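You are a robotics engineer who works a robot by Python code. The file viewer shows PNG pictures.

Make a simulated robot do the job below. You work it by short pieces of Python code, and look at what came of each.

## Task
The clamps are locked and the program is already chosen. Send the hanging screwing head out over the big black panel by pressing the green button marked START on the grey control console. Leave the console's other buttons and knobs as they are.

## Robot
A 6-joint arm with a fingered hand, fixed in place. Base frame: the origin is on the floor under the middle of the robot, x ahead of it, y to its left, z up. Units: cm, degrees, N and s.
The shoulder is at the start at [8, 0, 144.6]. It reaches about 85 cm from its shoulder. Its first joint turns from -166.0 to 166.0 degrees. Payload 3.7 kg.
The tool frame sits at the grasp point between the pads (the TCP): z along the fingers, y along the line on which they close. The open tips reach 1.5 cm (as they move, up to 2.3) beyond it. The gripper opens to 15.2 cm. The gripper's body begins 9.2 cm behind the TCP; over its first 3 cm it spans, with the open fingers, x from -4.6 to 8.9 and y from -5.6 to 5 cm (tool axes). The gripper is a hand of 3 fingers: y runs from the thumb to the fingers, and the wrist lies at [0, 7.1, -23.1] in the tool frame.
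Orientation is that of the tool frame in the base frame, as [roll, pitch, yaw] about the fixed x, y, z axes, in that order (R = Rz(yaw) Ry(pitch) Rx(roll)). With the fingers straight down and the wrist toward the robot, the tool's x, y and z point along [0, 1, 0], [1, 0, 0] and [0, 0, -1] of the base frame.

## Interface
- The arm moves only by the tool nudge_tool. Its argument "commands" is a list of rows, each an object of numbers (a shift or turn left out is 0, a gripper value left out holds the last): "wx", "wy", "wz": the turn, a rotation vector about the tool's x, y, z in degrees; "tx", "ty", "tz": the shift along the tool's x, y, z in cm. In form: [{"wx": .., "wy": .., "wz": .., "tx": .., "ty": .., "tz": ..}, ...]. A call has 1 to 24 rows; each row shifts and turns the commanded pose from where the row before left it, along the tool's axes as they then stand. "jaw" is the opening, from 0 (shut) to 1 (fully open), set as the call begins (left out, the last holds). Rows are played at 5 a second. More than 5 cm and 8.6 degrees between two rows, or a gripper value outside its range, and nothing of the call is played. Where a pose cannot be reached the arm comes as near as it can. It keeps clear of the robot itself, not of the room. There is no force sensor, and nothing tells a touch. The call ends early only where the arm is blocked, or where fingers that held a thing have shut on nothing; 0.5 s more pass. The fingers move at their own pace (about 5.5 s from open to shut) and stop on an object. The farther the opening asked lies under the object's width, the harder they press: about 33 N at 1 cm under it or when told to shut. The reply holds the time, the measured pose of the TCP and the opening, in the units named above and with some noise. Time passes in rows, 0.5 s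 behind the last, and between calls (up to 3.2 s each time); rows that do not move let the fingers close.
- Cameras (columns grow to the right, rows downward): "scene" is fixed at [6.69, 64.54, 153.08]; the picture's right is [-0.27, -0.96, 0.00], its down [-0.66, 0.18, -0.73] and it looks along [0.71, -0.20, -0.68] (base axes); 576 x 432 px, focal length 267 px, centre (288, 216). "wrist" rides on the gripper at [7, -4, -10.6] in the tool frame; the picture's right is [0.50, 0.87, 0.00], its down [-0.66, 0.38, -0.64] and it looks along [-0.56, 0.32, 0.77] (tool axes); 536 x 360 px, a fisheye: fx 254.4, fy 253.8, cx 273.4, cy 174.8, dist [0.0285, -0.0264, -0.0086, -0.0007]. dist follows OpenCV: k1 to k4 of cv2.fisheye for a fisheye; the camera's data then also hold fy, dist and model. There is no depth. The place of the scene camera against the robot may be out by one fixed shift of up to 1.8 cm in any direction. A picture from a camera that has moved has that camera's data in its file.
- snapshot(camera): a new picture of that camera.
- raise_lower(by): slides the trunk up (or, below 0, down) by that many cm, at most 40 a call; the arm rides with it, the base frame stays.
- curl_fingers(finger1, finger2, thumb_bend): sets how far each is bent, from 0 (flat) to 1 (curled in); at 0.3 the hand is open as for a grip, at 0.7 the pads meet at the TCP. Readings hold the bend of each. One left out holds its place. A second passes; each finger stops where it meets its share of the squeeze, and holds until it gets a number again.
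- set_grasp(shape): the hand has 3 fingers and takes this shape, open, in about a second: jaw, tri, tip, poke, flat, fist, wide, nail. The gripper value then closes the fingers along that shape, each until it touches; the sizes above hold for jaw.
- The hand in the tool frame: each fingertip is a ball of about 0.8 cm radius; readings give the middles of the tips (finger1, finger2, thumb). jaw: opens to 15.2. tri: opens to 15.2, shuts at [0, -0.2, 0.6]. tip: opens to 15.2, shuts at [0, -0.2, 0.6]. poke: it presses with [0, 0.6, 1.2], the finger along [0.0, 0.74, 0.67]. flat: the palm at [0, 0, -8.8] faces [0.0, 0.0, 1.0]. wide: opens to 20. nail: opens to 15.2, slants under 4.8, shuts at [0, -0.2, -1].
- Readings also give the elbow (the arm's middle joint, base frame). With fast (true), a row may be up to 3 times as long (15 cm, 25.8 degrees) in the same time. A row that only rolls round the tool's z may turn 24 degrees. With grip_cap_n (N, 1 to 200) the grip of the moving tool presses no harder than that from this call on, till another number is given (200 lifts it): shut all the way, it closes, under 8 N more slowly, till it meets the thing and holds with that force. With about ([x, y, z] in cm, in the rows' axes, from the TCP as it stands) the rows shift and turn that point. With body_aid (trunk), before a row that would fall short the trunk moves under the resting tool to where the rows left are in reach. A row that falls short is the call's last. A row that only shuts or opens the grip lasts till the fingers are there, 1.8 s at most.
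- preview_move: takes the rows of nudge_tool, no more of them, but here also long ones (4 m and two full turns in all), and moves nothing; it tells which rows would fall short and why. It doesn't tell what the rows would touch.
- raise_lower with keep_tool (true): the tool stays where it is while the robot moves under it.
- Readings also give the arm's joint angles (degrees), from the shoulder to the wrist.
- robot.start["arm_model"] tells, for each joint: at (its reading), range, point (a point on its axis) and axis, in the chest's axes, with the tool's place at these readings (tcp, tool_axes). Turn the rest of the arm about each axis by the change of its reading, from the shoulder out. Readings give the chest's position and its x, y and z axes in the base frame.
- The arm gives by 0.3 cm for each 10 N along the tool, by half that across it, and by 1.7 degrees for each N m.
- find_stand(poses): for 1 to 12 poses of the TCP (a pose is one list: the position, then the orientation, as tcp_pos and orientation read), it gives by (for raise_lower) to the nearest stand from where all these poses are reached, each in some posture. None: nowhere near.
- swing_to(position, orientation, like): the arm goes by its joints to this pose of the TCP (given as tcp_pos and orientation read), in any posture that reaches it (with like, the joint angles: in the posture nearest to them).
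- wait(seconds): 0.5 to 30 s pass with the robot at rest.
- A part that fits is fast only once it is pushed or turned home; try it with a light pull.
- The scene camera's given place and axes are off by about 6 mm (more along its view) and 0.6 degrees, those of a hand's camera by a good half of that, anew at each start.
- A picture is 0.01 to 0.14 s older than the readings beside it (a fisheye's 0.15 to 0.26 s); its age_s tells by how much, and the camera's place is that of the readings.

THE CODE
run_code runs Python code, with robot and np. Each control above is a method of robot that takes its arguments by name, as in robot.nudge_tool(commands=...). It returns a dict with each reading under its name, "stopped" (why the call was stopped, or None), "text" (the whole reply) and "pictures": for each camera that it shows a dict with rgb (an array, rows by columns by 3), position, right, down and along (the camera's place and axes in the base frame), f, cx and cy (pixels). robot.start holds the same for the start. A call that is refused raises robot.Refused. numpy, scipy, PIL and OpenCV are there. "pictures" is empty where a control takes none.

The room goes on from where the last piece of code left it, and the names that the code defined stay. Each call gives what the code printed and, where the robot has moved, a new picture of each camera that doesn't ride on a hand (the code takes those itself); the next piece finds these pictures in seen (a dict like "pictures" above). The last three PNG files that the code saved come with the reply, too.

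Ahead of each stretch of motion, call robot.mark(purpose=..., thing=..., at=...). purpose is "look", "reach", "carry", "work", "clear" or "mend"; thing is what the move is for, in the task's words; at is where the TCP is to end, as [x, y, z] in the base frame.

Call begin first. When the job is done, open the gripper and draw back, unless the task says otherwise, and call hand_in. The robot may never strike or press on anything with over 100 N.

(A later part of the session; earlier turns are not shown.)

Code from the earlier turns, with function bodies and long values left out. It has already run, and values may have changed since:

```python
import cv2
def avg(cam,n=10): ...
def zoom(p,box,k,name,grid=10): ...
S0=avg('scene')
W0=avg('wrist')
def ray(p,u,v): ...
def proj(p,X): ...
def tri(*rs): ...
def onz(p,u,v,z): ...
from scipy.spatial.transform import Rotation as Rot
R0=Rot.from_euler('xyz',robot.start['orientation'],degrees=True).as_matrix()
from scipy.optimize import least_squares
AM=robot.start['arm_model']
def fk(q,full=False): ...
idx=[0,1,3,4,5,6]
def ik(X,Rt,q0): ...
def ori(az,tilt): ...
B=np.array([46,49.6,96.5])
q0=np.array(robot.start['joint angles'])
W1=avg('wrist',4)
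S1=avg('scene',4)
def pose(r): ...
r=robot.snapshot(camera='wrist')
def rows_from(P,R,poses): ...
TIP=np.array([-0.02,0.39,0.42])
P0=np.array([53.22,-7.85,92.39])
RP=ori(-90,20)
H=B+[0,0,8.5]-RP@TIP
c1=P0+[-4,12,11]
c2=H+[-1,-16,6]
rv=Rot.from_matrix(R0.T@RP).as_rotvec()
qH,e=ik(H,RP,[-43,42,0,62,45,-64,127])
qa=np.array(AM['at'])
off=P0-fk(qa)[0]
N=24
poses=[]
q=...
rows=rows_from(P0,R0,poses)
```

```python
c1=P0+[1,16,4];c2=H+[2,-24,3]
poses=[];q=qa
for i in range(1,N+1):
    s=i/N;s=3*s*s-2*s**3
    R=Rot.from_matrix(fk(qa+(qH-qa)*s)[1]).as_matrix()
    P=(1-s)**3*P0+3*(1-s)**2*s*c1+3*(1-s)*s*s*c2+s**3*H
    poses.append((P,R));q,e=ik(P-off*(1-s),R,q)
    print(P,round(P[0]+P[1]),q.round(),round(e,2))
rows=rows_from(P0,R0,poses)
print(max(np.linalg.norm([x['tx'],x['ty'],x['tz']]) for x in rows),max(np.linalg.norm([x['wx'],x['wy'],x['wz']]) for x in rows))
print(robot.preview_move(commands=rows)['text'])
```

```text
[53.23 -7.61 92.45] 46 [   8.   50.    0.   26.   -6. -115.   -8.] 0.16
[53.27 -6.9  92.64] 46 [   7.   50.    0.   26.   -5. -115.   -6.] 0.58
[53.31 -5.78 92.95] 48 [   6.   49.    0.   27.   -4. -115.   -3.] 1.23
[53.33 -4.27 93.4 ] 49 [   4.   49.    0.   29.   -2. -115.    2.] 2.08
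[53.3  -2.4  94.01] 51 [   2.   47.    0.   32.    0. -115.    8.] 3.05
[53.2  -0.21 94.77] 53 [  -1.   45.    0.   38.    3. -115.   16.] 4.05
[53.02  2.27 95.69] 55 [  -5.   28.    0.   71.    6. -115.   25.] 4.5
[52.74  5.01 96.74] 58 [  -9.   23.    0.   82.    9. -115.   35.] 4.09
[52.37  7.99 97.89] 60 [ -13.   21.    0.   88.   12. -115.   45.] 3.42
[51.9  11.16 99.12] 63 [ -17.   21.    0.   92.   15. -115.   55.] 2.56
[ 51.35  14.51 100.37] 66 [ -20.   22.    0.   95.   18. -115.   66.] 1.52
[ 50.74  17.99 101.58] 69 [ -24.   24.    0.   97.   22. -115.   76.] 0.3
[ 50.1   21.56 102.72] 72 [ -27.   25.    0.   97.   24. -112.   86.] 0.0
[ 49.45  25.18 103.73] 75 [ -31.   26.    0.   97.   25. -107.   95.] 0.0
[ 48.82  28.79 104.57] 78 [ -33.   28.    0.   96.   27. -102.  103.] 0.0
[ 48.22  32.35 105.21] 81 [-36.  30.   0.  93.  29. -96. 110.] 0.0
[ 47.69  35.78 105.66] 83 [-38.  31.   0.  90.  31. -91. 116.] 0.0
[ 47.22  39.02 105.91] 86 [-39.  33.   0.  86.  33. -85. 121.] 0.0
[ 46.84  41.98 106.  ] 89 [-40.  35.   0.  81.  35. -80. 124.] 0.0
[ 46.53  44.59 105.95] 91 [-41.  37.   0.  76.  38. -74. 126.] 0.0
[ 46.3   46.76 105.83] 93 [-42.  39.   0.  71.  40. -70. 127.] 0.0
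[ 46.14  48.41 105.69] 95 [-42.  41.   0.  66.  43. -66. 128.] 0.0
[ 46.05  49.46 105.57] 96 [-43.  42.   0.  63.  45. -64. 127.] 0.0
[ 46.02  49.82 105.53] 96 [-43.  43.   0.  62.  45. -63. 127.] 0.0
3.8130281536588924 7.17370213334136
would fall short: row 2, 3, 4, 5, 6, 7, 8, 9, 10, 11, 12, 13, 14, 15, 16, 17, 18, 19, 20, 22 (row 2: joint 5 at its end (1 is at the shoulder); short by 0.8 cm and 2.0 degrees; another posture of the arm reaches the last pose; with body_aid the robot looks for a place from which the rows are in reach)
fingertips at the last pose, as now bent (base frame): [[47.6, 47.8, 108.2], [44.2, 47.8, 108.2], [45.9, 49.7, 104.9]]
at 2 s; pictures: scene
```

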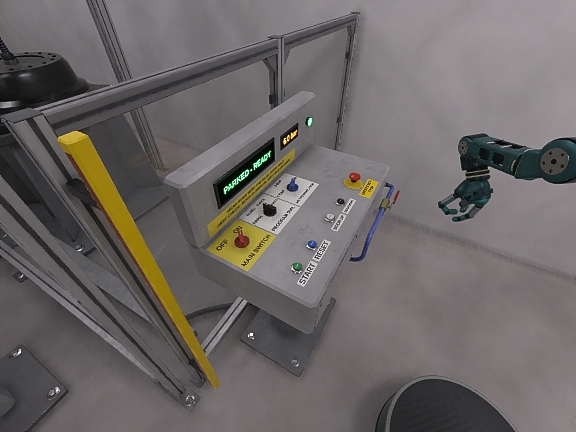

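```python
ss=np.array([(lambda s:3*s*s-2*s**3)(i/N) for i in range(N+1)])
def curve(x):
    a=qa+(qH-qa)/3;b=qa+2*(qH-qa)/3;a=a.copy();b=b.copy();a[idx]+=x[:6];b[idx]+=x[6:]
    s=ss[:,None];return (1-s)**3*qa+3*(1-s)**2*s*a+3*(1-s)*s*s*b+s**3*qH
def cost(x):
    Q=curve(x);F=[fk(q) for q in Q];P=np.array([f[0] for f in F]);ds=np.sqrt(np.diff(ss))[:,None]
    d=P[:,0]+P[:,1];need=np.interp(d,[50,72,80],[85,103,105])
    W=np.array([np.degrees(Rot.from_matrix(F[i][1].T@F[i+1][1]).as_rotvec()) for i in range(N)])
    return np.r_[(np.diff(P,axis=0)/ds).ravel(),.35*(np.diff(Q,axis=0)/ds).ravel(),.3*(W/ds).ravel(),20*np.maximum(0,need-P[:,2]),20*np.maximum(0,(-115.17+25*ss)-Q[:,5])]
res=least_squares(cost,np.zeros(12));Q=curve(res.x)
poses=[]
for s,q in zip(ss[1:],Q[1:]):
    P,R=fk(q);P=P+off*(1-s);R=Rot.from_matrix(R).as_matrix();poses.append((P,R));print(P,round(P[0]+P[1]),q.round(),R[:,2])
rows=rows_from(P0,R0,poses)
print(max(np.linalg.norm([x['tx'],x['ty'],x['tz']]) for x in rows),max(np.linalg.norm([x['wx'],x['wy'],x['wz']]) for x in rows))
print(robot.preview_move(commands=rows)['text'])
```

```text
[53.48 -7.6  92.57] 46 [   8.   50.    0.   25.   -6. -115.   -8.] [ 0. -0. -1.]
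[54.18 -6.87 93.11] 47 [   7.   51.    0.   24.   -4. -115.   -5.] [ 0.01 -0.01 -1.  ]
[55.2  -5.69 93.95] 50 [   6.   53.    0.   22.   -2. -114.   -1.] [ 0.02 -0.02 -1.  ]
[56.4  -4.05 95.07] 52 [   4.   56.    0.   20.    1. -113.    4.] [ 0.04 -0.04 -1.  ]
[57.61 -2.   96.4 ] 56 [   2.   58.    0.   18.    4. -112.   11.] [ 0.05 -0.05 -1.  ]
[58.71  0.45 97.87] 59 [  -0.   61.    0.   16.    8. -111.   19.] [ 0.06 -0.07 -1.  ]
[59.61  3.25 99.38] 63 [  -3.   63.    0.   15.   12. -110.   27.] [ 0.06 -0.09 -0.99]
[ 60.24   6.36 100.86] 67 [  -6.   64.    0.   14.   16. -109.   36.] [ 0.06 -0.11 -0.99]
[ 60.57   9.74 102.22] 70 [  -9.   66.    0.   15.   20. -107.   45.] [ 0.06 -0.12 -0.99]
[ 60.58  13.34 103.4 ] 74 [ -12.   66.    0.   16.   24. -106.   54.] [ 0.05 -0.12 -0.99]
[ 60.28  17.08 104.36] 77 [ -15.   66.    0.   19.   28. -104.   63.] [ 0.04 -0.12 -0.99]
[ 59.67  20.92 105.07] 81 [ -18.   65.    0.   22.   31. -102.   72.] [ 0.03 -0.11 -0.99]
[ 58.76  24.77 105.55] 84 [-21.  64.   0.  26.  34. -99.  80.] [ 0.02 -0.09 -1.  ]
[ 57.59  28.56 105.81] 86 [-24.  62.   0.  30.  37. -96.  88.] [ 0.01 -0.06 -1.  ]
[ 56.19  32.22 105.9 ] 88 [-27.  60.   0.  35.  39. -93.  95.] [-0.   -0.02 -1.  ]
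[ 54.65  35.67 105.87] 90 [-30.  57.   0.  40.  41. -89. 101.] [-0.01  0.03 -1.  ]
[ 53.03  38.83 105.77] 92 [-33.  55.   0.  44.  42. -85. 107.] [-0.01  0.08 -1.  ]
[ 51.42  41.66 105.65] 93 [-35.  52.   0.  49.  43. -81. 112.] [-0.01  0.13 -0.99]
[ 49.92  44.11 105.56] 94 [-37.  49.   0.  52.  44. -76. 117.] [-0.01  0.18 -0.98]
[ 48.6   46.14 105.51] 95 [-39.  47.   0.  56.  45. -72. 121.] [-0.01  0.23 -0.97]
[ 47.51  47.73 105.49] 95 [-41.  45.   0.  58.  45. -69. 123.] [-0.01  0.28 -0.96]
[ 46.7   48.88 105.5 ] 96 [-42.  44.   0.  60.  45. -66. 126.] [-0.    0.31 -0.95]
[ 46.19  49.58 105.52] 96 [-43.  43.   0.  61.  45. -64. 127.] [-0.    0.33 -0.94]
[ 46.02  49.82 105.53] 96 [-43.  43.   0.  62.  45. -63. 127.] [ 0.    0.34 -0.94]
3.986465322750043 5.661102063657249
every row is in reach
fingertips at the last pose, as now bent (base frame): [[47.7, 47.8, 108.2], [44.3, 47.8, 108.2], [46.0, 49.7, 104.9]]
at 2 s; pictures: scene
```

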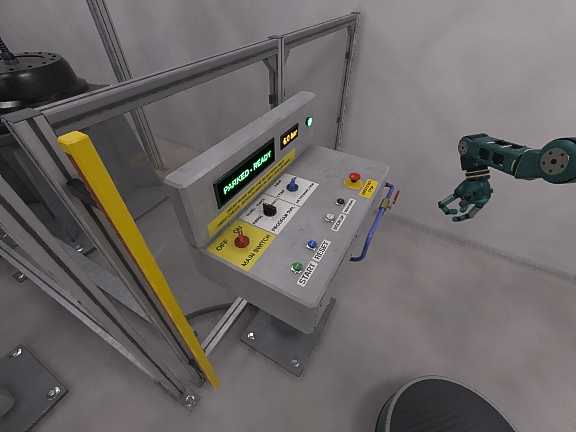

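```python
robot.mark(purpose='reach',thing='green START button',at=[float(v) for v in H])
r=robot.nudge_tool(commands=rows);print(r['text'],r['stopped'])
W2=avg('wrist',6);S2=avg('scene',6)
zoom(W2,(0,0,536,360),2,'w.png',50);zoom(S2,(250,170,370,300),9,'a.png')
print({k:v for k,v in W2.items() if k!='rgb'})
```

```text
t: 6.8
tcp_pos: [45.9, 49.99, 105.5]
orientation: [-160.0, -0.1, -0.1]
finger_gap: 0.01
shape: poke
bend: [0.78, 0.78, 0.9]
fingertips: [[1.71, 0.97, -3.36], [-1.67, 1.08, -3.37], [-0.02, 0.01, 0.64]]
joint angles: [-43.0, 42.3, 0.0, 61.9, 45.1, -63.3, 127.4]
elbow: [26.62, 17.33, 121.53]
joints allow a turn about the tool's z of: [30.0, -50.0]
trunk travel left (down, up): [-80.7, 3.3]
chest position: [-0.07, 0.02, 144.53]
chest axes: [[1.0, 0.0, 0.0001], [0.0, 1.0, -0.0001], [-0.0001, 0.0001, 1.0]] None
{'position': array([ 52.96,  49.99, 116.8 ]), 'right': array([ 0.5 , -0.81, -0.3 ]), 'down': array([-0.66, -0.58,  0.47]), 'along': array([-0.56, -0.04, -0.83]), 'f': 254.4, 'cx': 273.4, 'cy': 174.8, 'fy': 253.8, 'dist': array([ 0.03, -0.03, -0.01, -0.  ]), 'model': 'fisheye', 'age_s': 0.237}
at 7 s; pictures: scene, w.png, a.png
```

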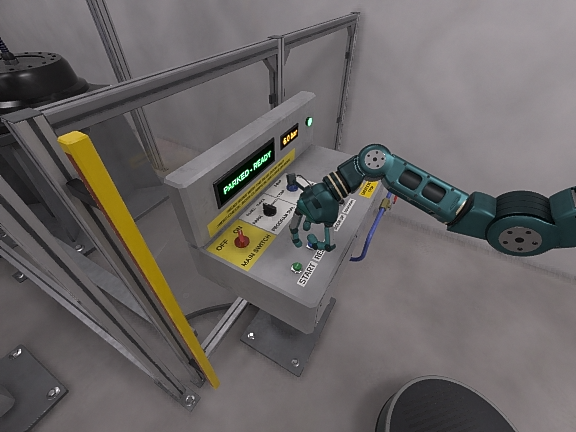

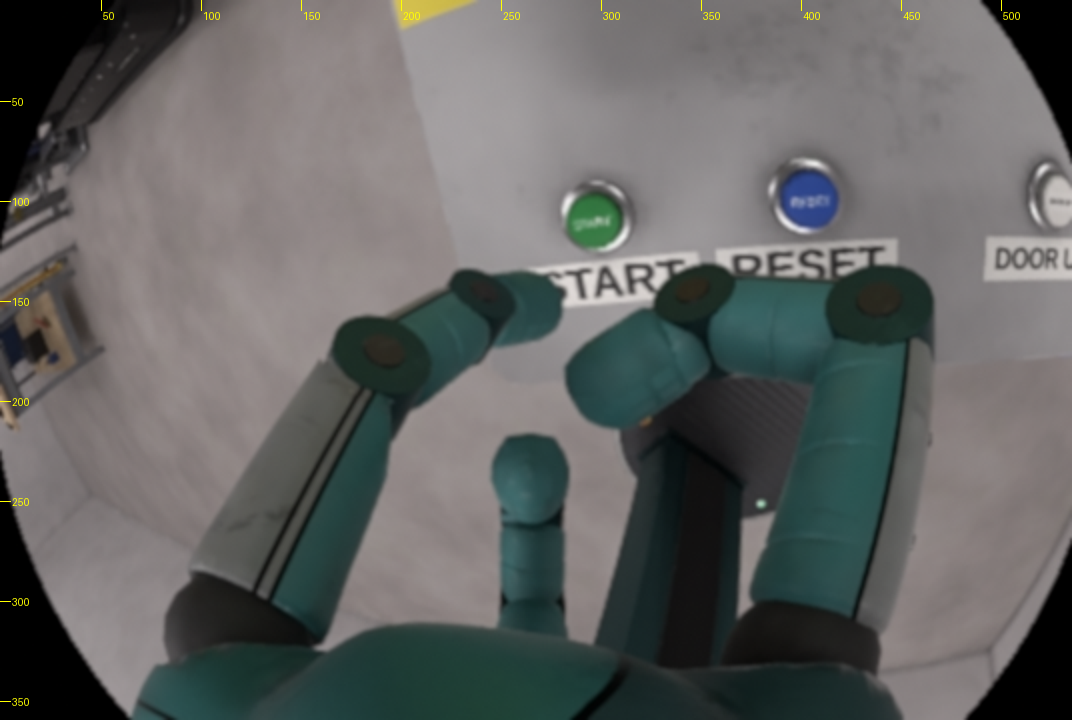

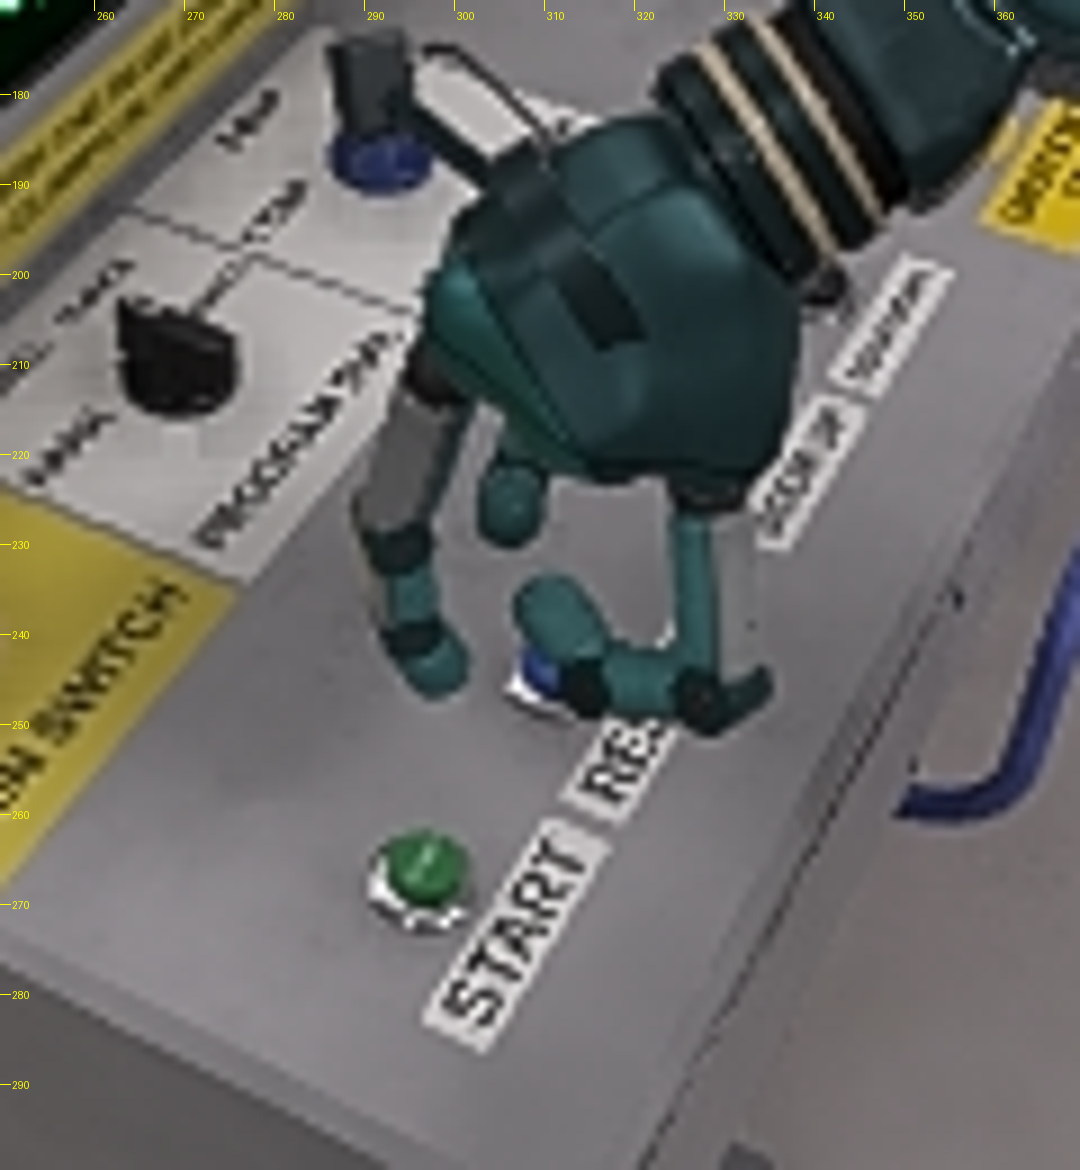

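```python
r2=r;P2,R2=pose(r2)
for f in r2['fingertips']:
    X=P2+R2@f;print(X,proj(S2,X),proj(W2,X))
print(proj(S2,W2['position']))
zoom(W2,(220,70,460,180),6,'w.png');zoom(S0,(280,230,335,292),18,'a.png',5);zoom(S2,(280,220,335,282),18,'b.png',5)
```

```text
[ 47.6   47.93 108.33] [309.78 228.25] [310.86 193.31]
[ 44.22  47.83 108.29] [315.06 238.6 ] [271.3  237.55]
[ 45.88  50.2  104.9 ] [302.23 245.25] [269.78 155.36]
[295.47 187.25]
at 7 s; pictures: w.png, a.png, b.png
```

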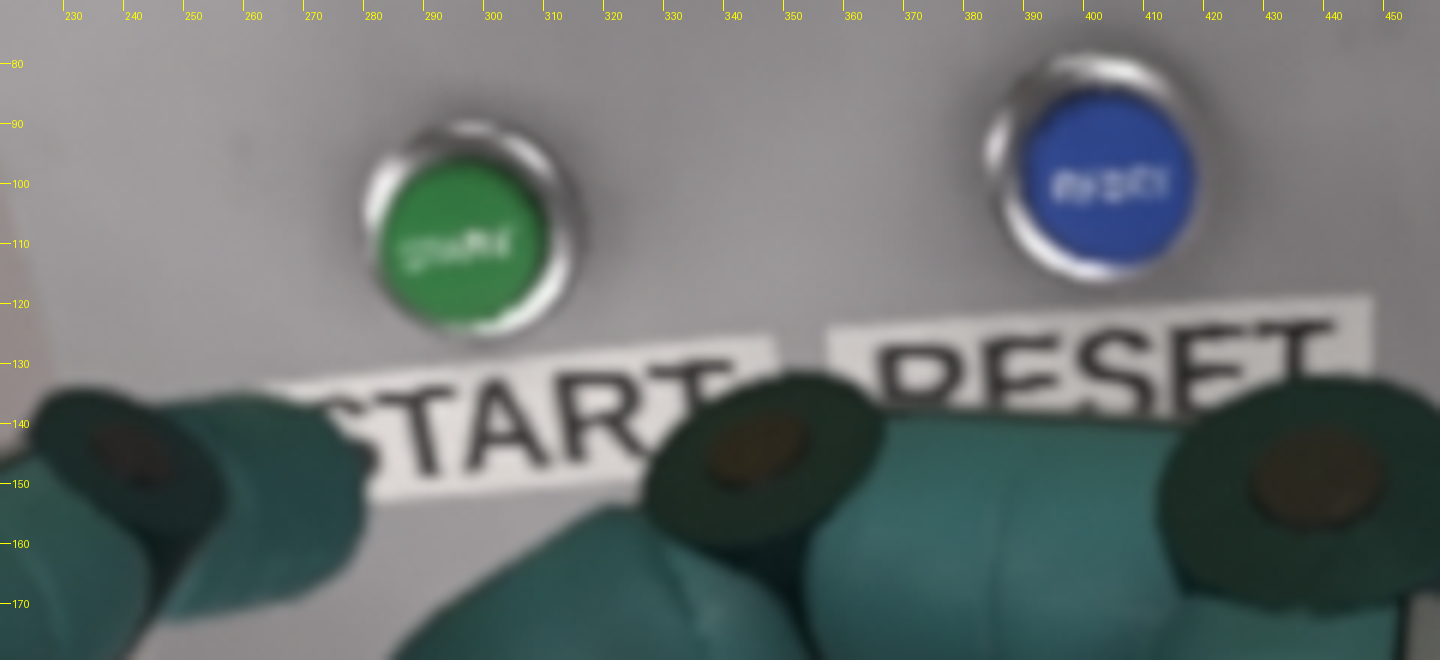

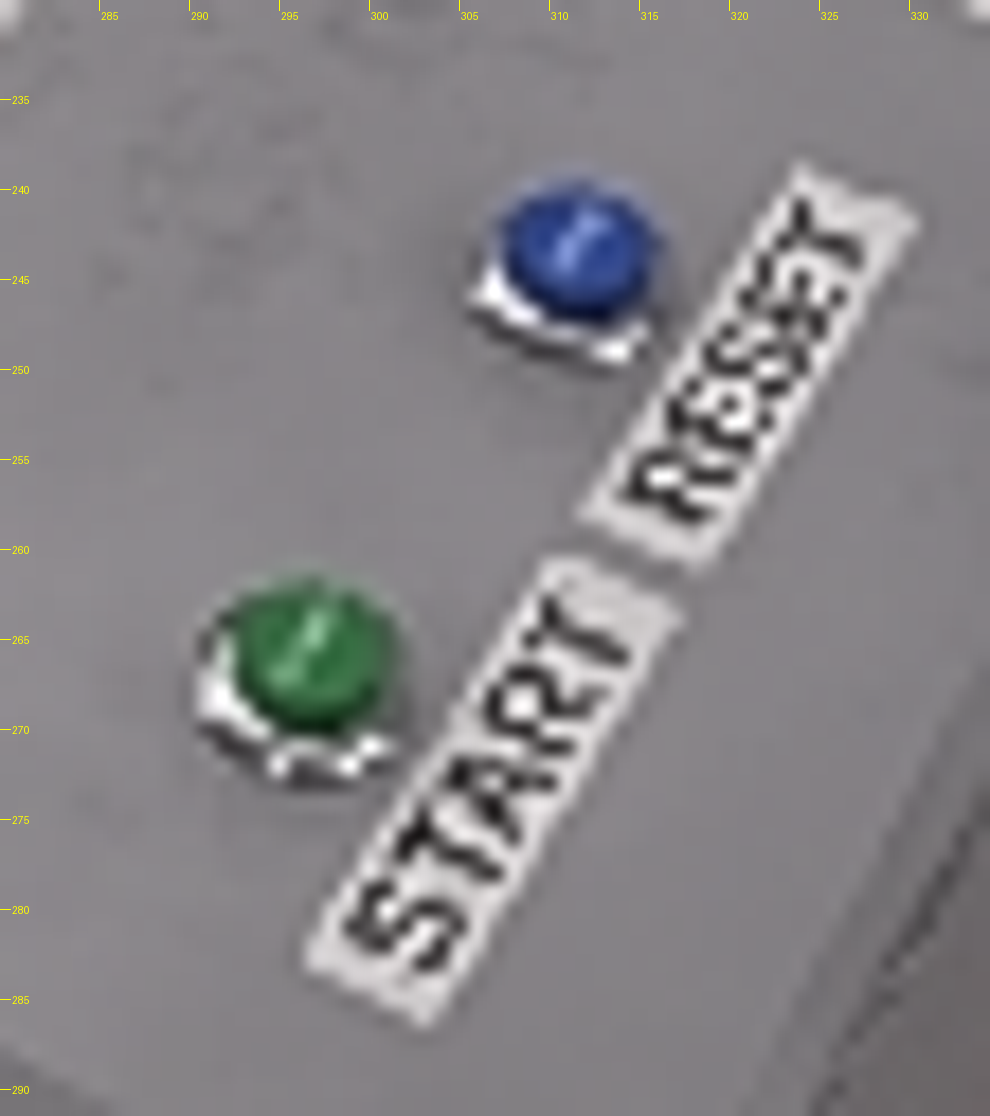

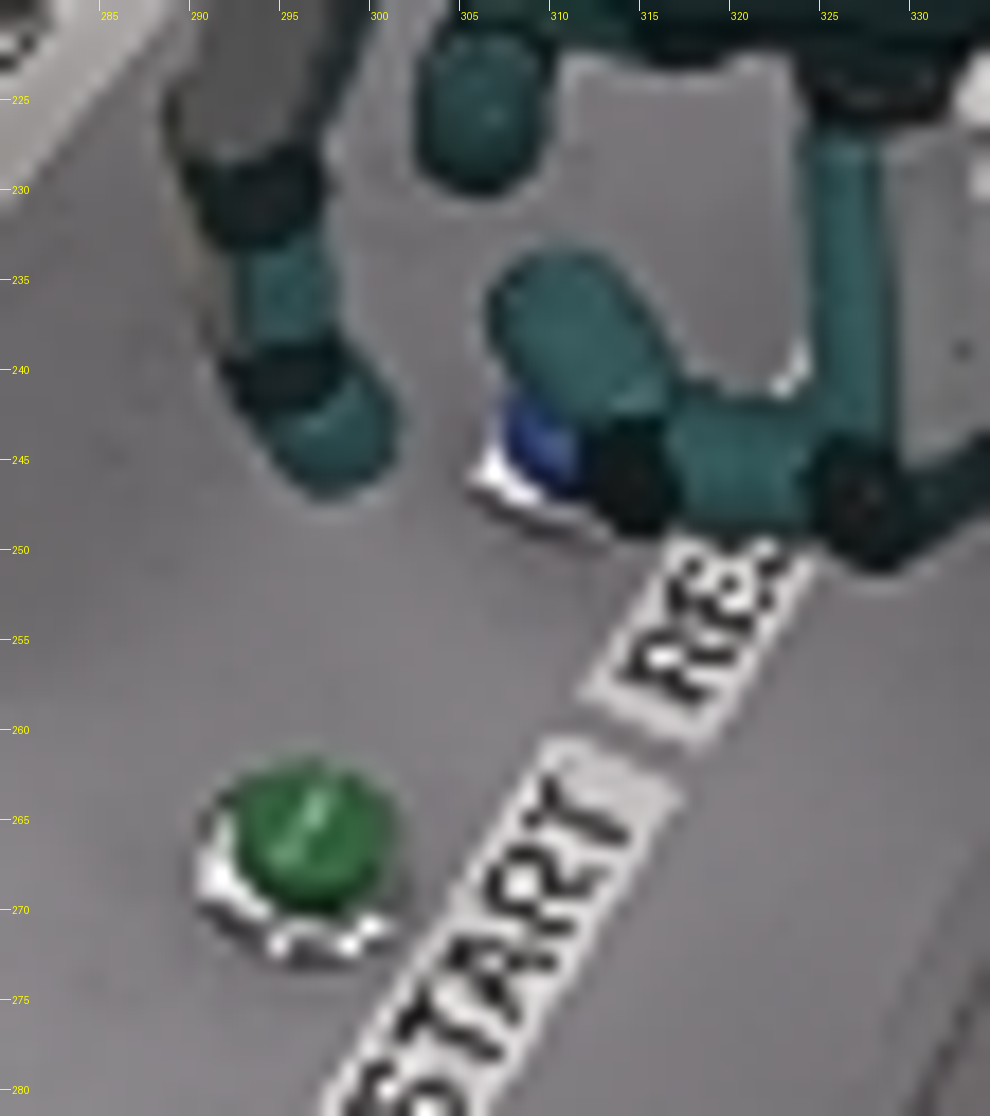

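```python
def adj(p,x):
    C=np.c_[p['right'],p['down'],p['along']];q=dict(p);q['position']=p['position']+C@x[:3]
    C=C@Rot.from_rotvec(np.radians(x[3:6])).as_matrix();q['right'],q['down'],q['along']=C.T;return q
def tips(r):
    P,R=pose(r);return [P+R@f for f in r['fingertips']]
T0=tips(robot.start);T2=tips(r2)
known=[(S0,0,T0,[(428.6,214.6),(464.8,207.3),(475.3,237.3)],.5),(S2,0,T2,[(306.1,226.7),(310.7,237.3),(297.8,243.5)],.5),
       (W0,1,T0,[(414,86),(268,246),(121,87)],2),(W2,1,T2,[(307,189),(265,235),(264.5,153.5)],2)]
feat={'start':[(S0,0,(296.6,265.2)),(W2,1,(295.7,110.6))],'reset':[(S0,0,(311.7,242.8)),(W2,1,(404.6,100.2))],
 'lab1':[(S0,0,(310,260)),(W2,1,(348.5,125.2))],'lab2':[(S0,0,(311.5,258))  ,(W2,1,(357,124.2))],'lab3':[(S0,0,(323.7,238.5)),(W2,1,(448.3,118.5))],
 'yFL':[(S0,0,(247,271)),(W2,1,(199.5,14.5))]}
names=list(feat)
def ba(x):
    c=[x[:6],x[6:12]];e=[x[:3]/1.2,x[3:6]/.45,x[6:9]/.25,x[9:12]/.3]
    for p,k,T,U,s in known:
        a=adj(p,c[k])
        for X,u in zip(T,U):
            if u is not None: e.append((proj(a,X)-u)/s)
    Xs=x[12:].reshape(-1,3)
    for n,X in zip(names,Xs):
        for p,k,u in feat[n]: e.append((proj(adj(p,c[k]),X)-u)/(.4,1.)[k])
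    e.append([(Xs[0,2]-Xs[1,2])/.05]);e.append((Xs[2:,2]-Xs[2:,2].mean())/.05)
    return np.concatenate(e)
x0=np.r_[np.zeros(12),np.concatenate([tri(*[ray(p,*u) for p,k,u in feat[n]])[0] for n in names])]
sol=least_squares(ba,x0);print(sol.x[:12],sol.cost);print(sol.x[12:].reshape(-1,3));print(np.sqrt(np.diag(np.linalg.inv(sol.jac.T@sol.jac)))[12:15])
Wc=adj(W2,sol.x[6:12]);Bm=sol.x[12:15]
print('dia',np.linalg.norm(onz(Wc,282.7,110.6,Bm[2])-onz(Wc,309.3,110.6,Bm[2])),'bezel',np.linalg.norm(onz(Wc,280,107,Bm[2]-.8)-onz(Wc,316.5,107,Bm[2]-.8)),'pitch',np.linalg.norm(sol.x[12:15]-sol.x[15:18]))
print(sol.fun.round(1))
```

```text
[ 0.42  0.24 -0.35 -0.11  0.45 -0.28  0.2   0.19  0.23  0.01  0.22 -0.08] 6.977914956813185
[[45.85 50.37 96.49]
 [52.08 44.05 96.49]
 [47.28 46.06 95.39]
 [47.81 45.51 95.39]
 [53.57 39.72 95.39]
 [48.26 62.95 95.38]]
[0.09 0.08 0.17]
dia 2.257602183966178 bezel 3.1941753661207613 pitch 8.873550748212796
[ 0.3  0.2 -0.3 -0.2  1.  -0.6  0.8  0.8  0.9  0.   0.7 -0.3  1.3  0.3
  0.   0.  -0.6 -0.7 -0.7  0.1  0.3 -0.6  0.7  0.2 -0.3  0.4  0.1 -0.6
  0.3  1.  -0.7 -0.   0.5 -0.1  0.3 -1.  -0.4  0.   0.2  0.2 -0.4  0.2
  0.2  0.2  0.2  0.1 -0.  -0.2 -0.3  0.3  0.3  0.1 -0.1  0.5  0.3 -0.
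  0.4 -0.3 -0.5 -0.1 -0.   0.1  0.1  0.1 -0.2]
at 7 s; pictures: none, as the robot has not moved
```

```python
TIP=np.array([-0.02,0.01,0.64])
def line(d,R,n):
    s=np.array([(lambda s:3*s*s-2*s**3)(i/n) for i in range(n+1)]);t=R.T@np.array(d,float)
    return [dict(tx=float(t[0]*k),ty=float(t[1]*k),tz=float(t[2]*k)) for k in np.diff(s)]
A=Bm+[0,0,.8+1.1]-RP@TIP
robot.mark(purpose='reach',thing='green START button',at=[float(v) for v in A])
r3=robot.nudge_tool(commands=line(A-P2,RP,6));print(r3['text'],r3['stopped'],A)
W3=avg('wrist',6);S3=avg('scene',6)
for X in tips(r3)+[Bm,sol.x[15:18]]: print(X,proj(adj(S3,sol.x[:6]),X),proj(adj(W3,sol.x[6:12]),X))
zoom(W3,(200,80,480,270),5,'w.png');zoom(S3,(275,235,330,292),18,'a.png',5)
```

```text
t: 8.6
tcp_pos: [45.93, 50.17, 98.96]
orientation: [-160.0, -0.1, 0.0]
finger_gap: 0.01
shape: poke
bend: [0.78, 0.78, 0.9]
fingertips: [[1.71, 0.97, -3.36], [-1.67, 1.08, -3.37], [-0.02, 0.01, 0.64]]
joint angles: [-43.2, 42.9, 0.0, 46.5, 51.9, -53.3, 114.5]
elbow: [26.79, 17.62, 122.11]
joints allow a turn about the tool's z of: [30.0, -20.0]
trunk travel left (down, up): [-80.7, 3.3]
chest position: [-0.06, 0.02, 144.53]
chest axes: [[1.0, 0.0, 0.0], [0.0, 1.0, -0.0001], [0.0, 0.0001, 1.0]] None [45.87 50.16 99.  ]
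[ 47.64  48.11 101.79] [303.59 245.01] [309.02 190.21]
[ 44.26  48.   101.75] [308.3  255.22] [268.64 236.04]
[45.91 50.38 98.36] [296.55 260.6 ] [267.4  152.53]
[45.85 50.37 96.49] [296.44 265.2 ] [276.77 141.1 ]
[52.08 44.05 96.49] [311.54 242.86] [429.54 129.53]
at 9 s; pictures: scene, w.png, a.png
```

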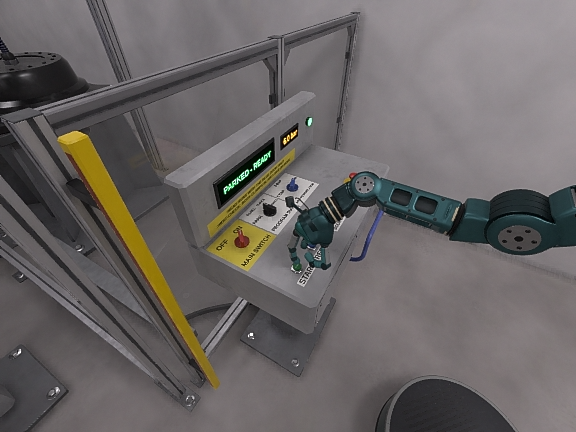

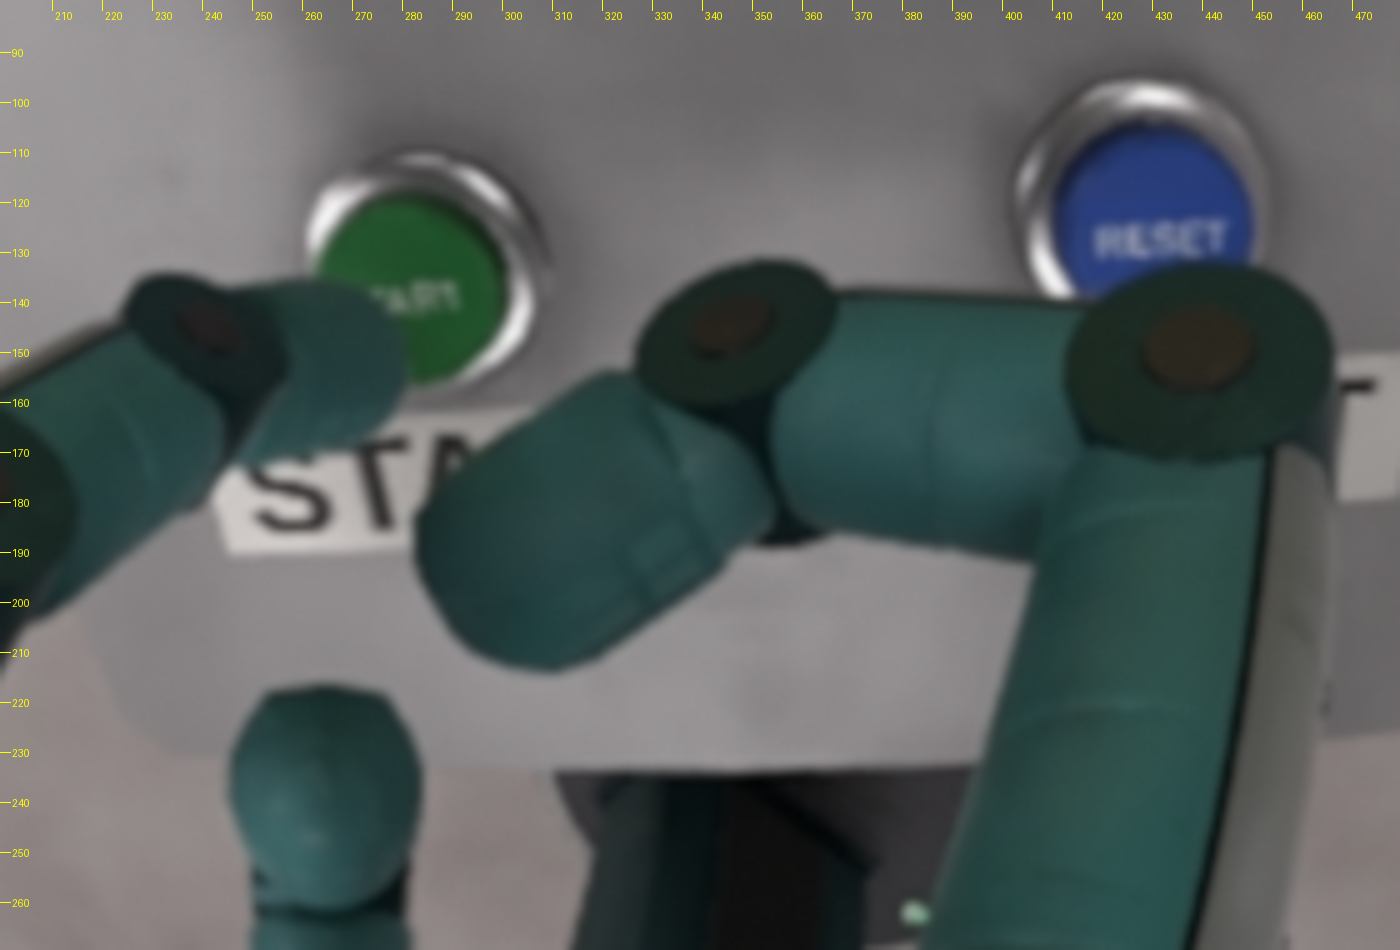

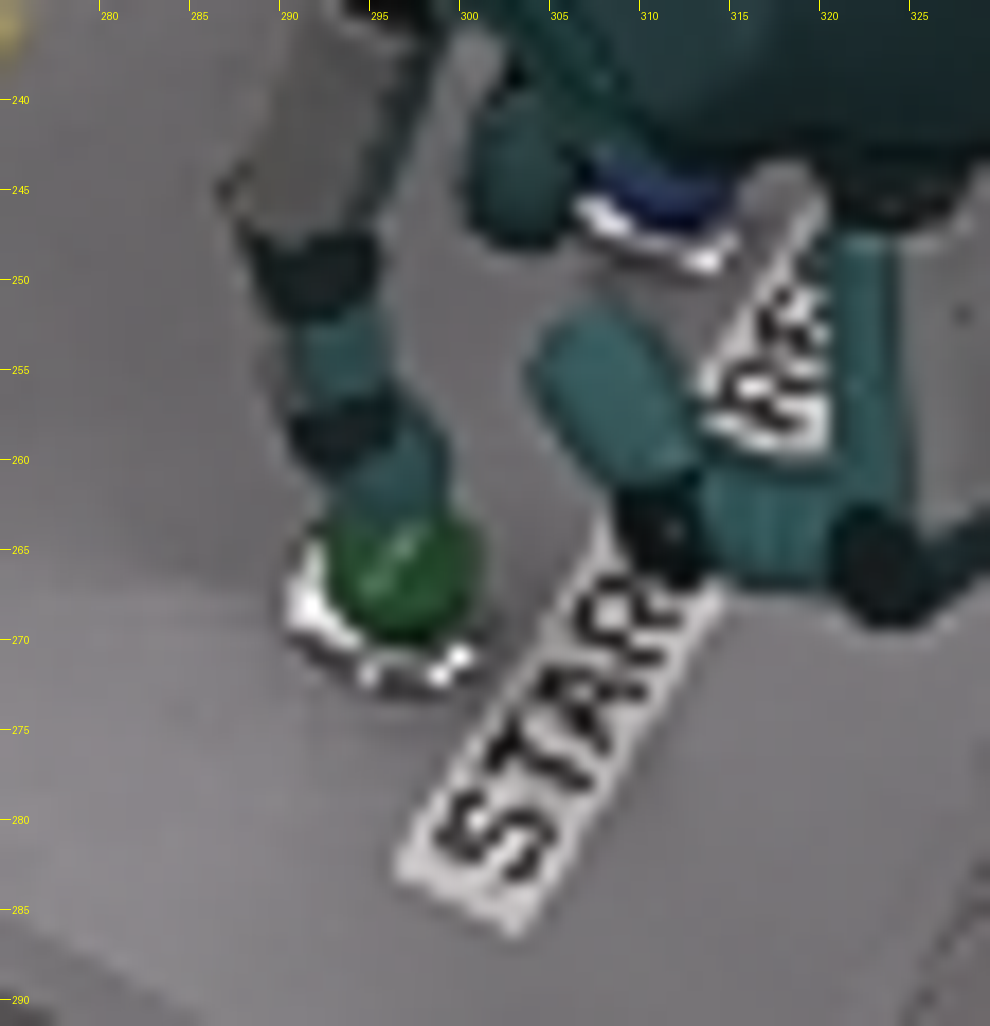

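```python
P3,R3=pose(r3)
steps=np.array([[.08,-.1,-.35],[.07,-.1,-.45],[0,0,-.4],[0,0,-.3],[0,0,-.2]])
robot.mark(purpose='work',thing='green START button',at=[float(v) for v in P3+steps.sum(0)])
rows=[dict(zip(('tx','ty','tz'),map(float,RP.T@d))) for d in steps]
r4=robot.nudge_tool(commands=rows);print(r4['text'],r4['stopped'],tips(r4))
W4=avg('wrist',3);S4=avg('scene',3)
zoom(W4,(200,80,480,270),5,'w.png');zoom(S4,(190,100,390,300),6,'a.png',0)
```

```text
t: 10.1
tcp_pos: [46.02, 49.84, 97.46]
orientation: [-159.9, -0.2, 0.0]
finger_gap: 0.01
shape: poke
bend: [0.78, 0.78, 0.89]
fingertips: [[1.71, 0.97, -3.36], [-1.67, 1.08, -3.37], [-0.02, 0.01, 0.64]]
joint angles: [-42.8, 43.7, 0.0, 41.3, 55.0, -50.9, 109.6]
elbow: [27.26, 17.96, 122.32]
joints allow a turn about the tool's z of: [30.0, -20.0]
trunk travel left (down, up): [-80.7, 3.3]
chest position: [-0.1, -0.01, 144.53]
chest axes: [[1.0, 0.0, 0.0003], [0.0, 1.0, 0.0002], [-0.0003, -0.0002, 1.0]] None [array([ 47.72,  47.77, 100.29]), array([ 44.34,  47.67, 100.25]), array([46.  , 50.05, 96.86])]
at 11 s; pictures: scene, w.png, a.png
```

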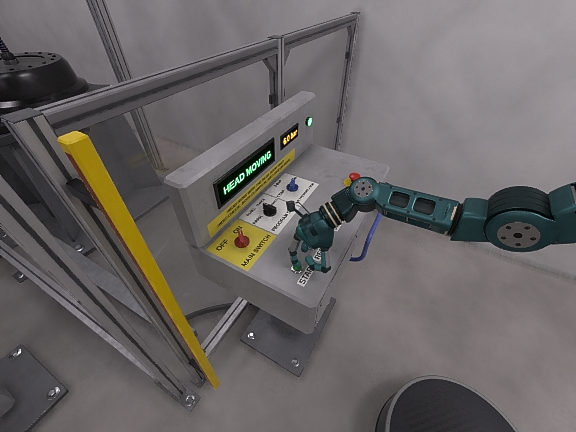

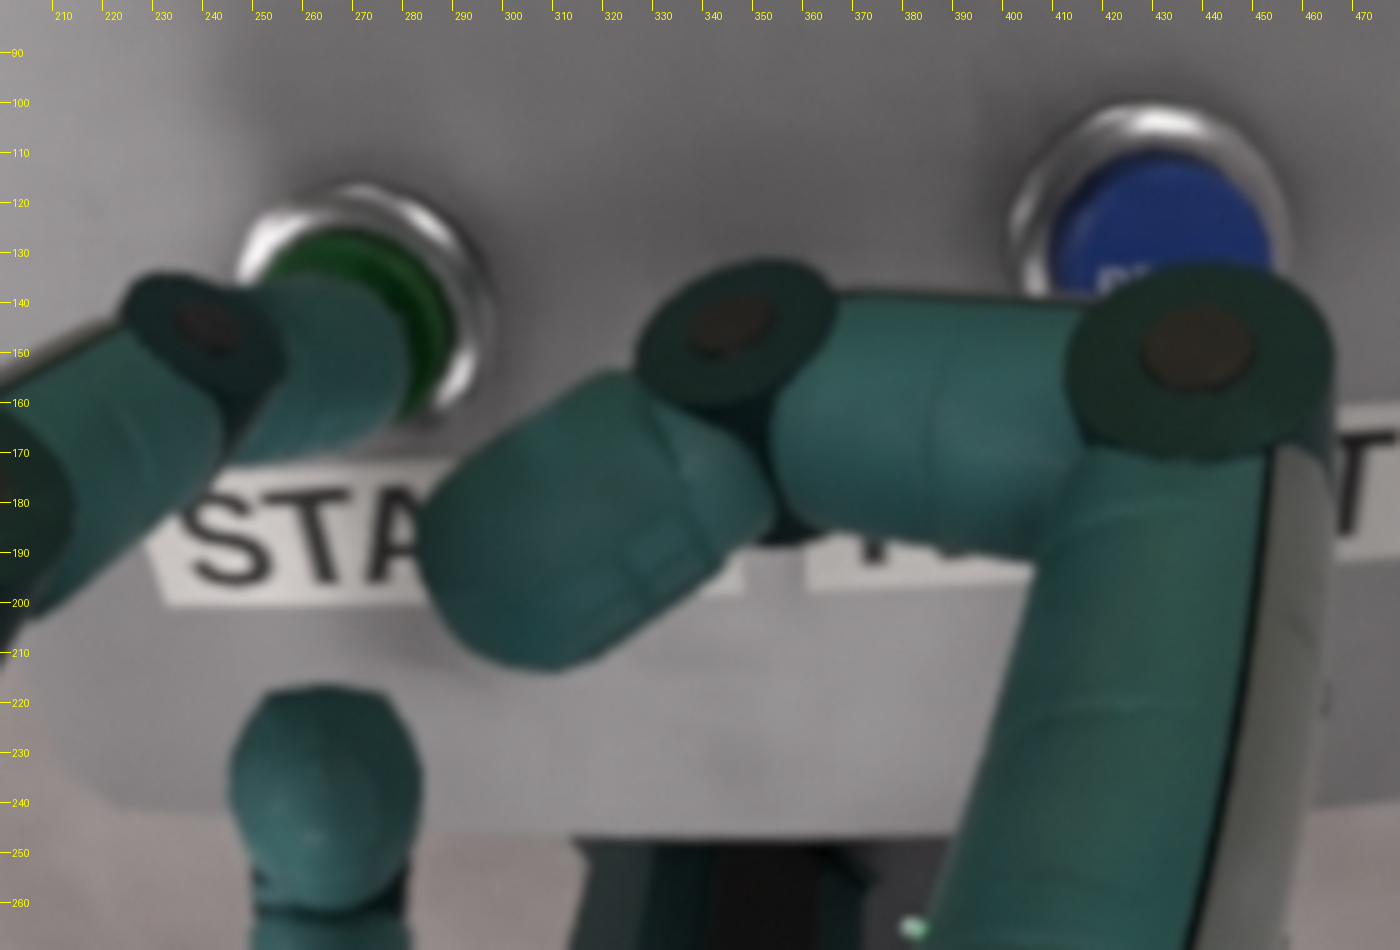

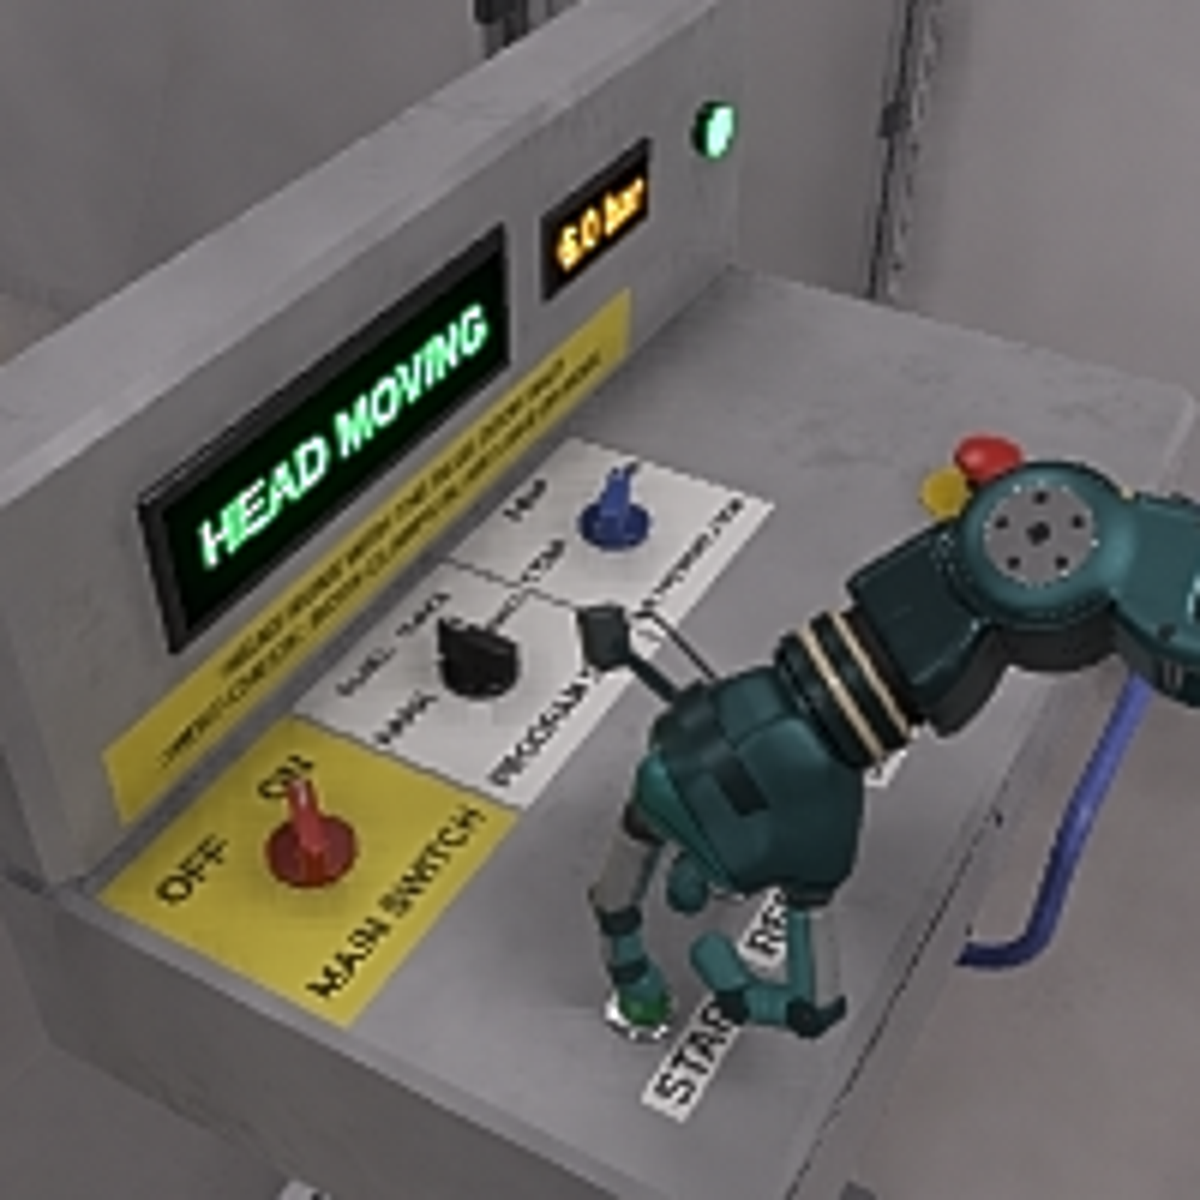

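```python
Pc=P3+steps.sum(0);E=Pc+[-8,-10,15];c=Pc+[0,0,11]
poses=[]
for i in range(1,11):
    s=i/10;s=3*s*s-2*s**3
    poses.append(((1-s)**2*Pc+2*s*(1-s)*c+s*s*E,RP))
rows=rows_from(Pc,RP,poses)
pv=robot.preview_move(commands=rows)['text'];print(pv)
if 'every row is in reach' in pv:
    robot.mark(purpose='clear',thing='green START button',at=[float(v) for v in E])
    r5=robot.nudge_tool(commands=rows);print(r5['text'],r5['stopped'])
    S5=avg('scene',3);zoom(S5,(0,0,400,300),3,'a.png',0)
```

```text
every row is in reach
fingertips at the last pose, as now bent (base frame): [[39.7, 37.7, 115.2], [36.3, 37.7, 115.2], [38.0, 40.0, 111.7]]
t: 16.6
tcp_pos: [37.97, 39.89, 112.25]
orientation: [-160.0, -0.1, 0.0]
finger_gap: 0.01
shape: poke
bend: [0.78, 0.78, 0.88]
fingertips: [[1.71, 0.97, -3.36], [-1.67, 1.08, -3.37], [-0.02, 0.01, 0.64]]
joint angles: [-40.4, 26.1, 0.0, 108.8, 41.3, -87.4, 147.2]
elbow: [21.46, 11.7, 115.59]
joints allow a turn about the tool's z of: [20.0, -50.0]
trunk travel left (down, up): [-80.7, 3.3]
chest position: [-0.04, 0.02, 144.53]
chest axes: [[1.0, 0.0, -0.0001], [0.0, 1.0, -0.0001], [0.0001, 0.0001, 1.0]] None
at 17 s; pictures: scene, a.png
```

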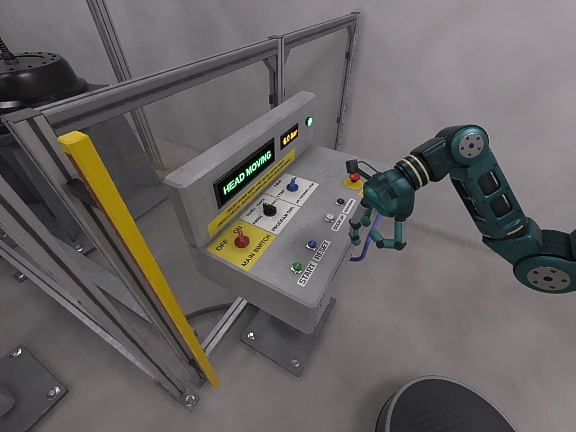

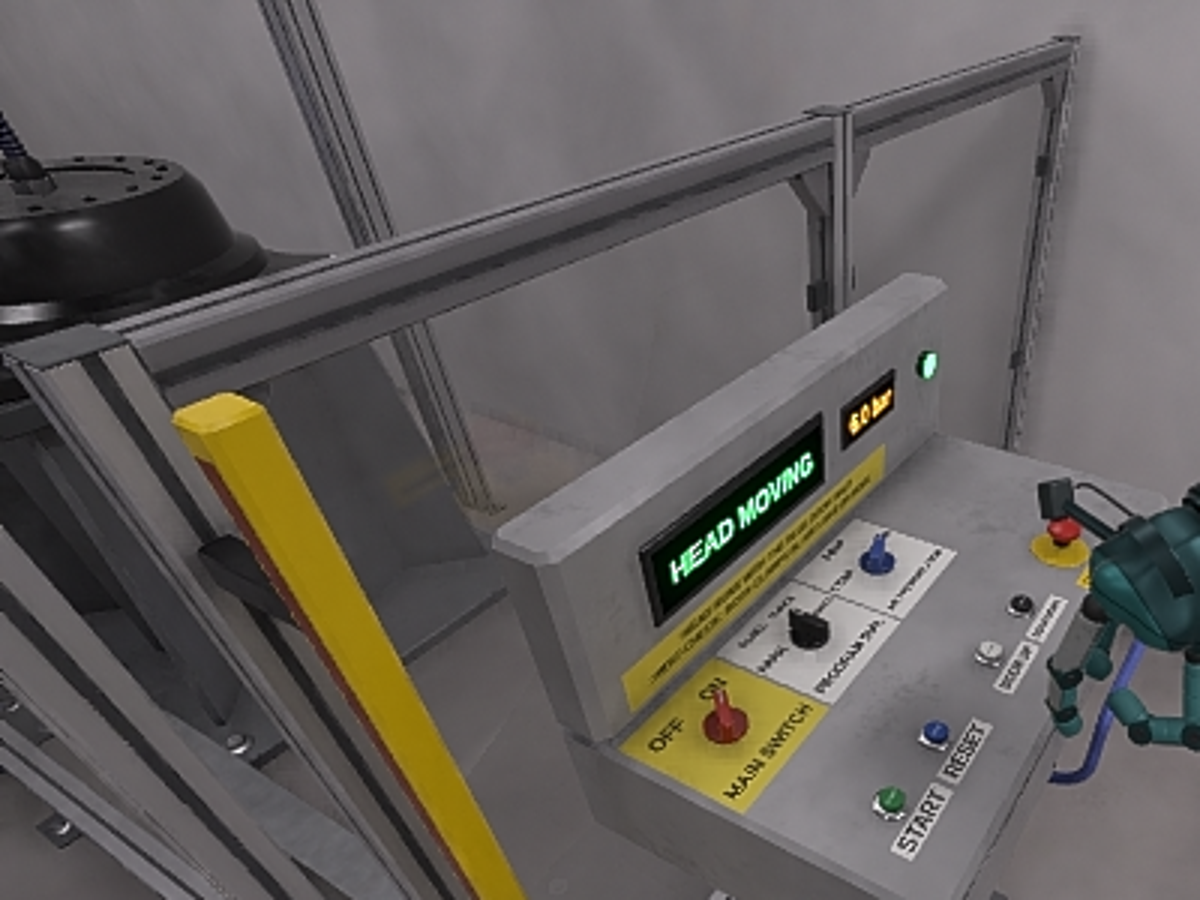

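```python
r6=robot.set_grasp(shape='jaw')
r6=robot.wait(seconds=3);print(r6['text'])
S6=avg('scene',3);zoom(S6,(0,0,400,300),3,'a.png',0)
```

```text
t: 24.3
tcp_pos: [37.96, 39.91, 112.25]
orientation: [-160.0, -0.1, 0.0]
finger_gap: 15.19
shape: jaw
bend: [0.3, 0.3, 0.3]
fingertips: [[7.36, 4.19, 0.6], [-7.21, 4.19, 0.6], [0.02, -8.39, 0.58]]
joint angles: [-40.4, 26.1, 0.0, 108.8, 41.3, -87.4, 147.2]
elbow: [22.11, 11.83, 115.75]
trunk travel left (down, up): [-80.7, 3.3]
chest position: [-0.06, 0.02, 144.53]
chest axes: [[1.0, 0.0, 0.0], [0.0, 1.0, -0.0001], [0.0, 0.0001, 1.0]]
at 25 s; pictures: scene, a.png
```

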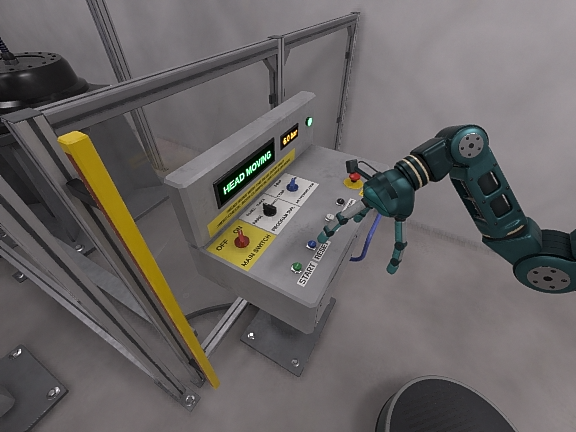

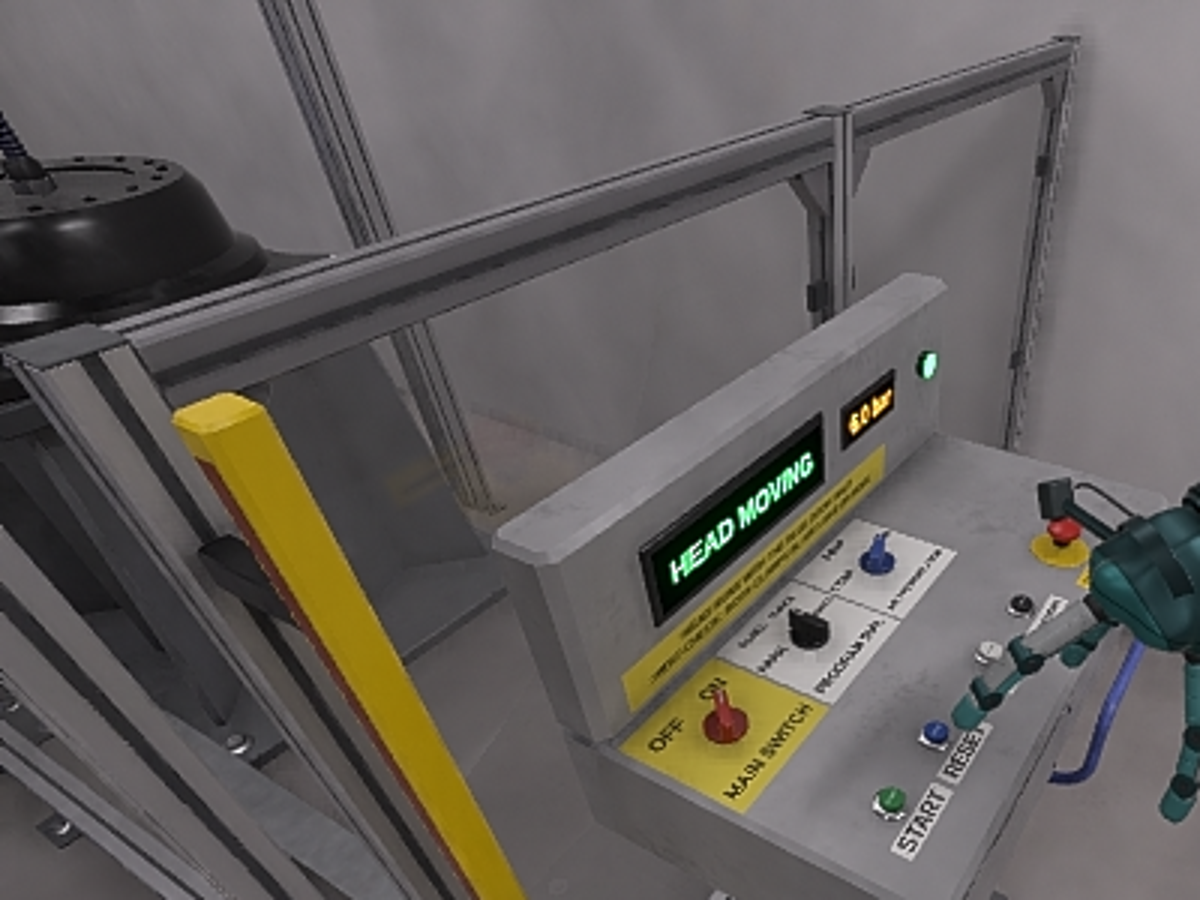

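```python
def disp(p):
    a=cv2.GaussianBlur(p['rgb'][145:200,220:274,1].astype(float),(0,0),.7);return (a-a.mean())/a.std()
for i in range(8):
    p=robot.snapshot(camera='scene')['pictures']['scene'];c=(disp(p)*disp(S6)).mean();print(round(c,3))
    if c<.95: break
    robot.wait(seconds=3)
S7=avg('scene',4);zoom(S7,(0,0,400,300),3,'a.png',0);zoom(avg('wrist',3),(0,0,536,360),2,'w.png',0)
```

```text
1.0
1.0
0.918
at 34 s; pictures: scene, a.png, w.png
```

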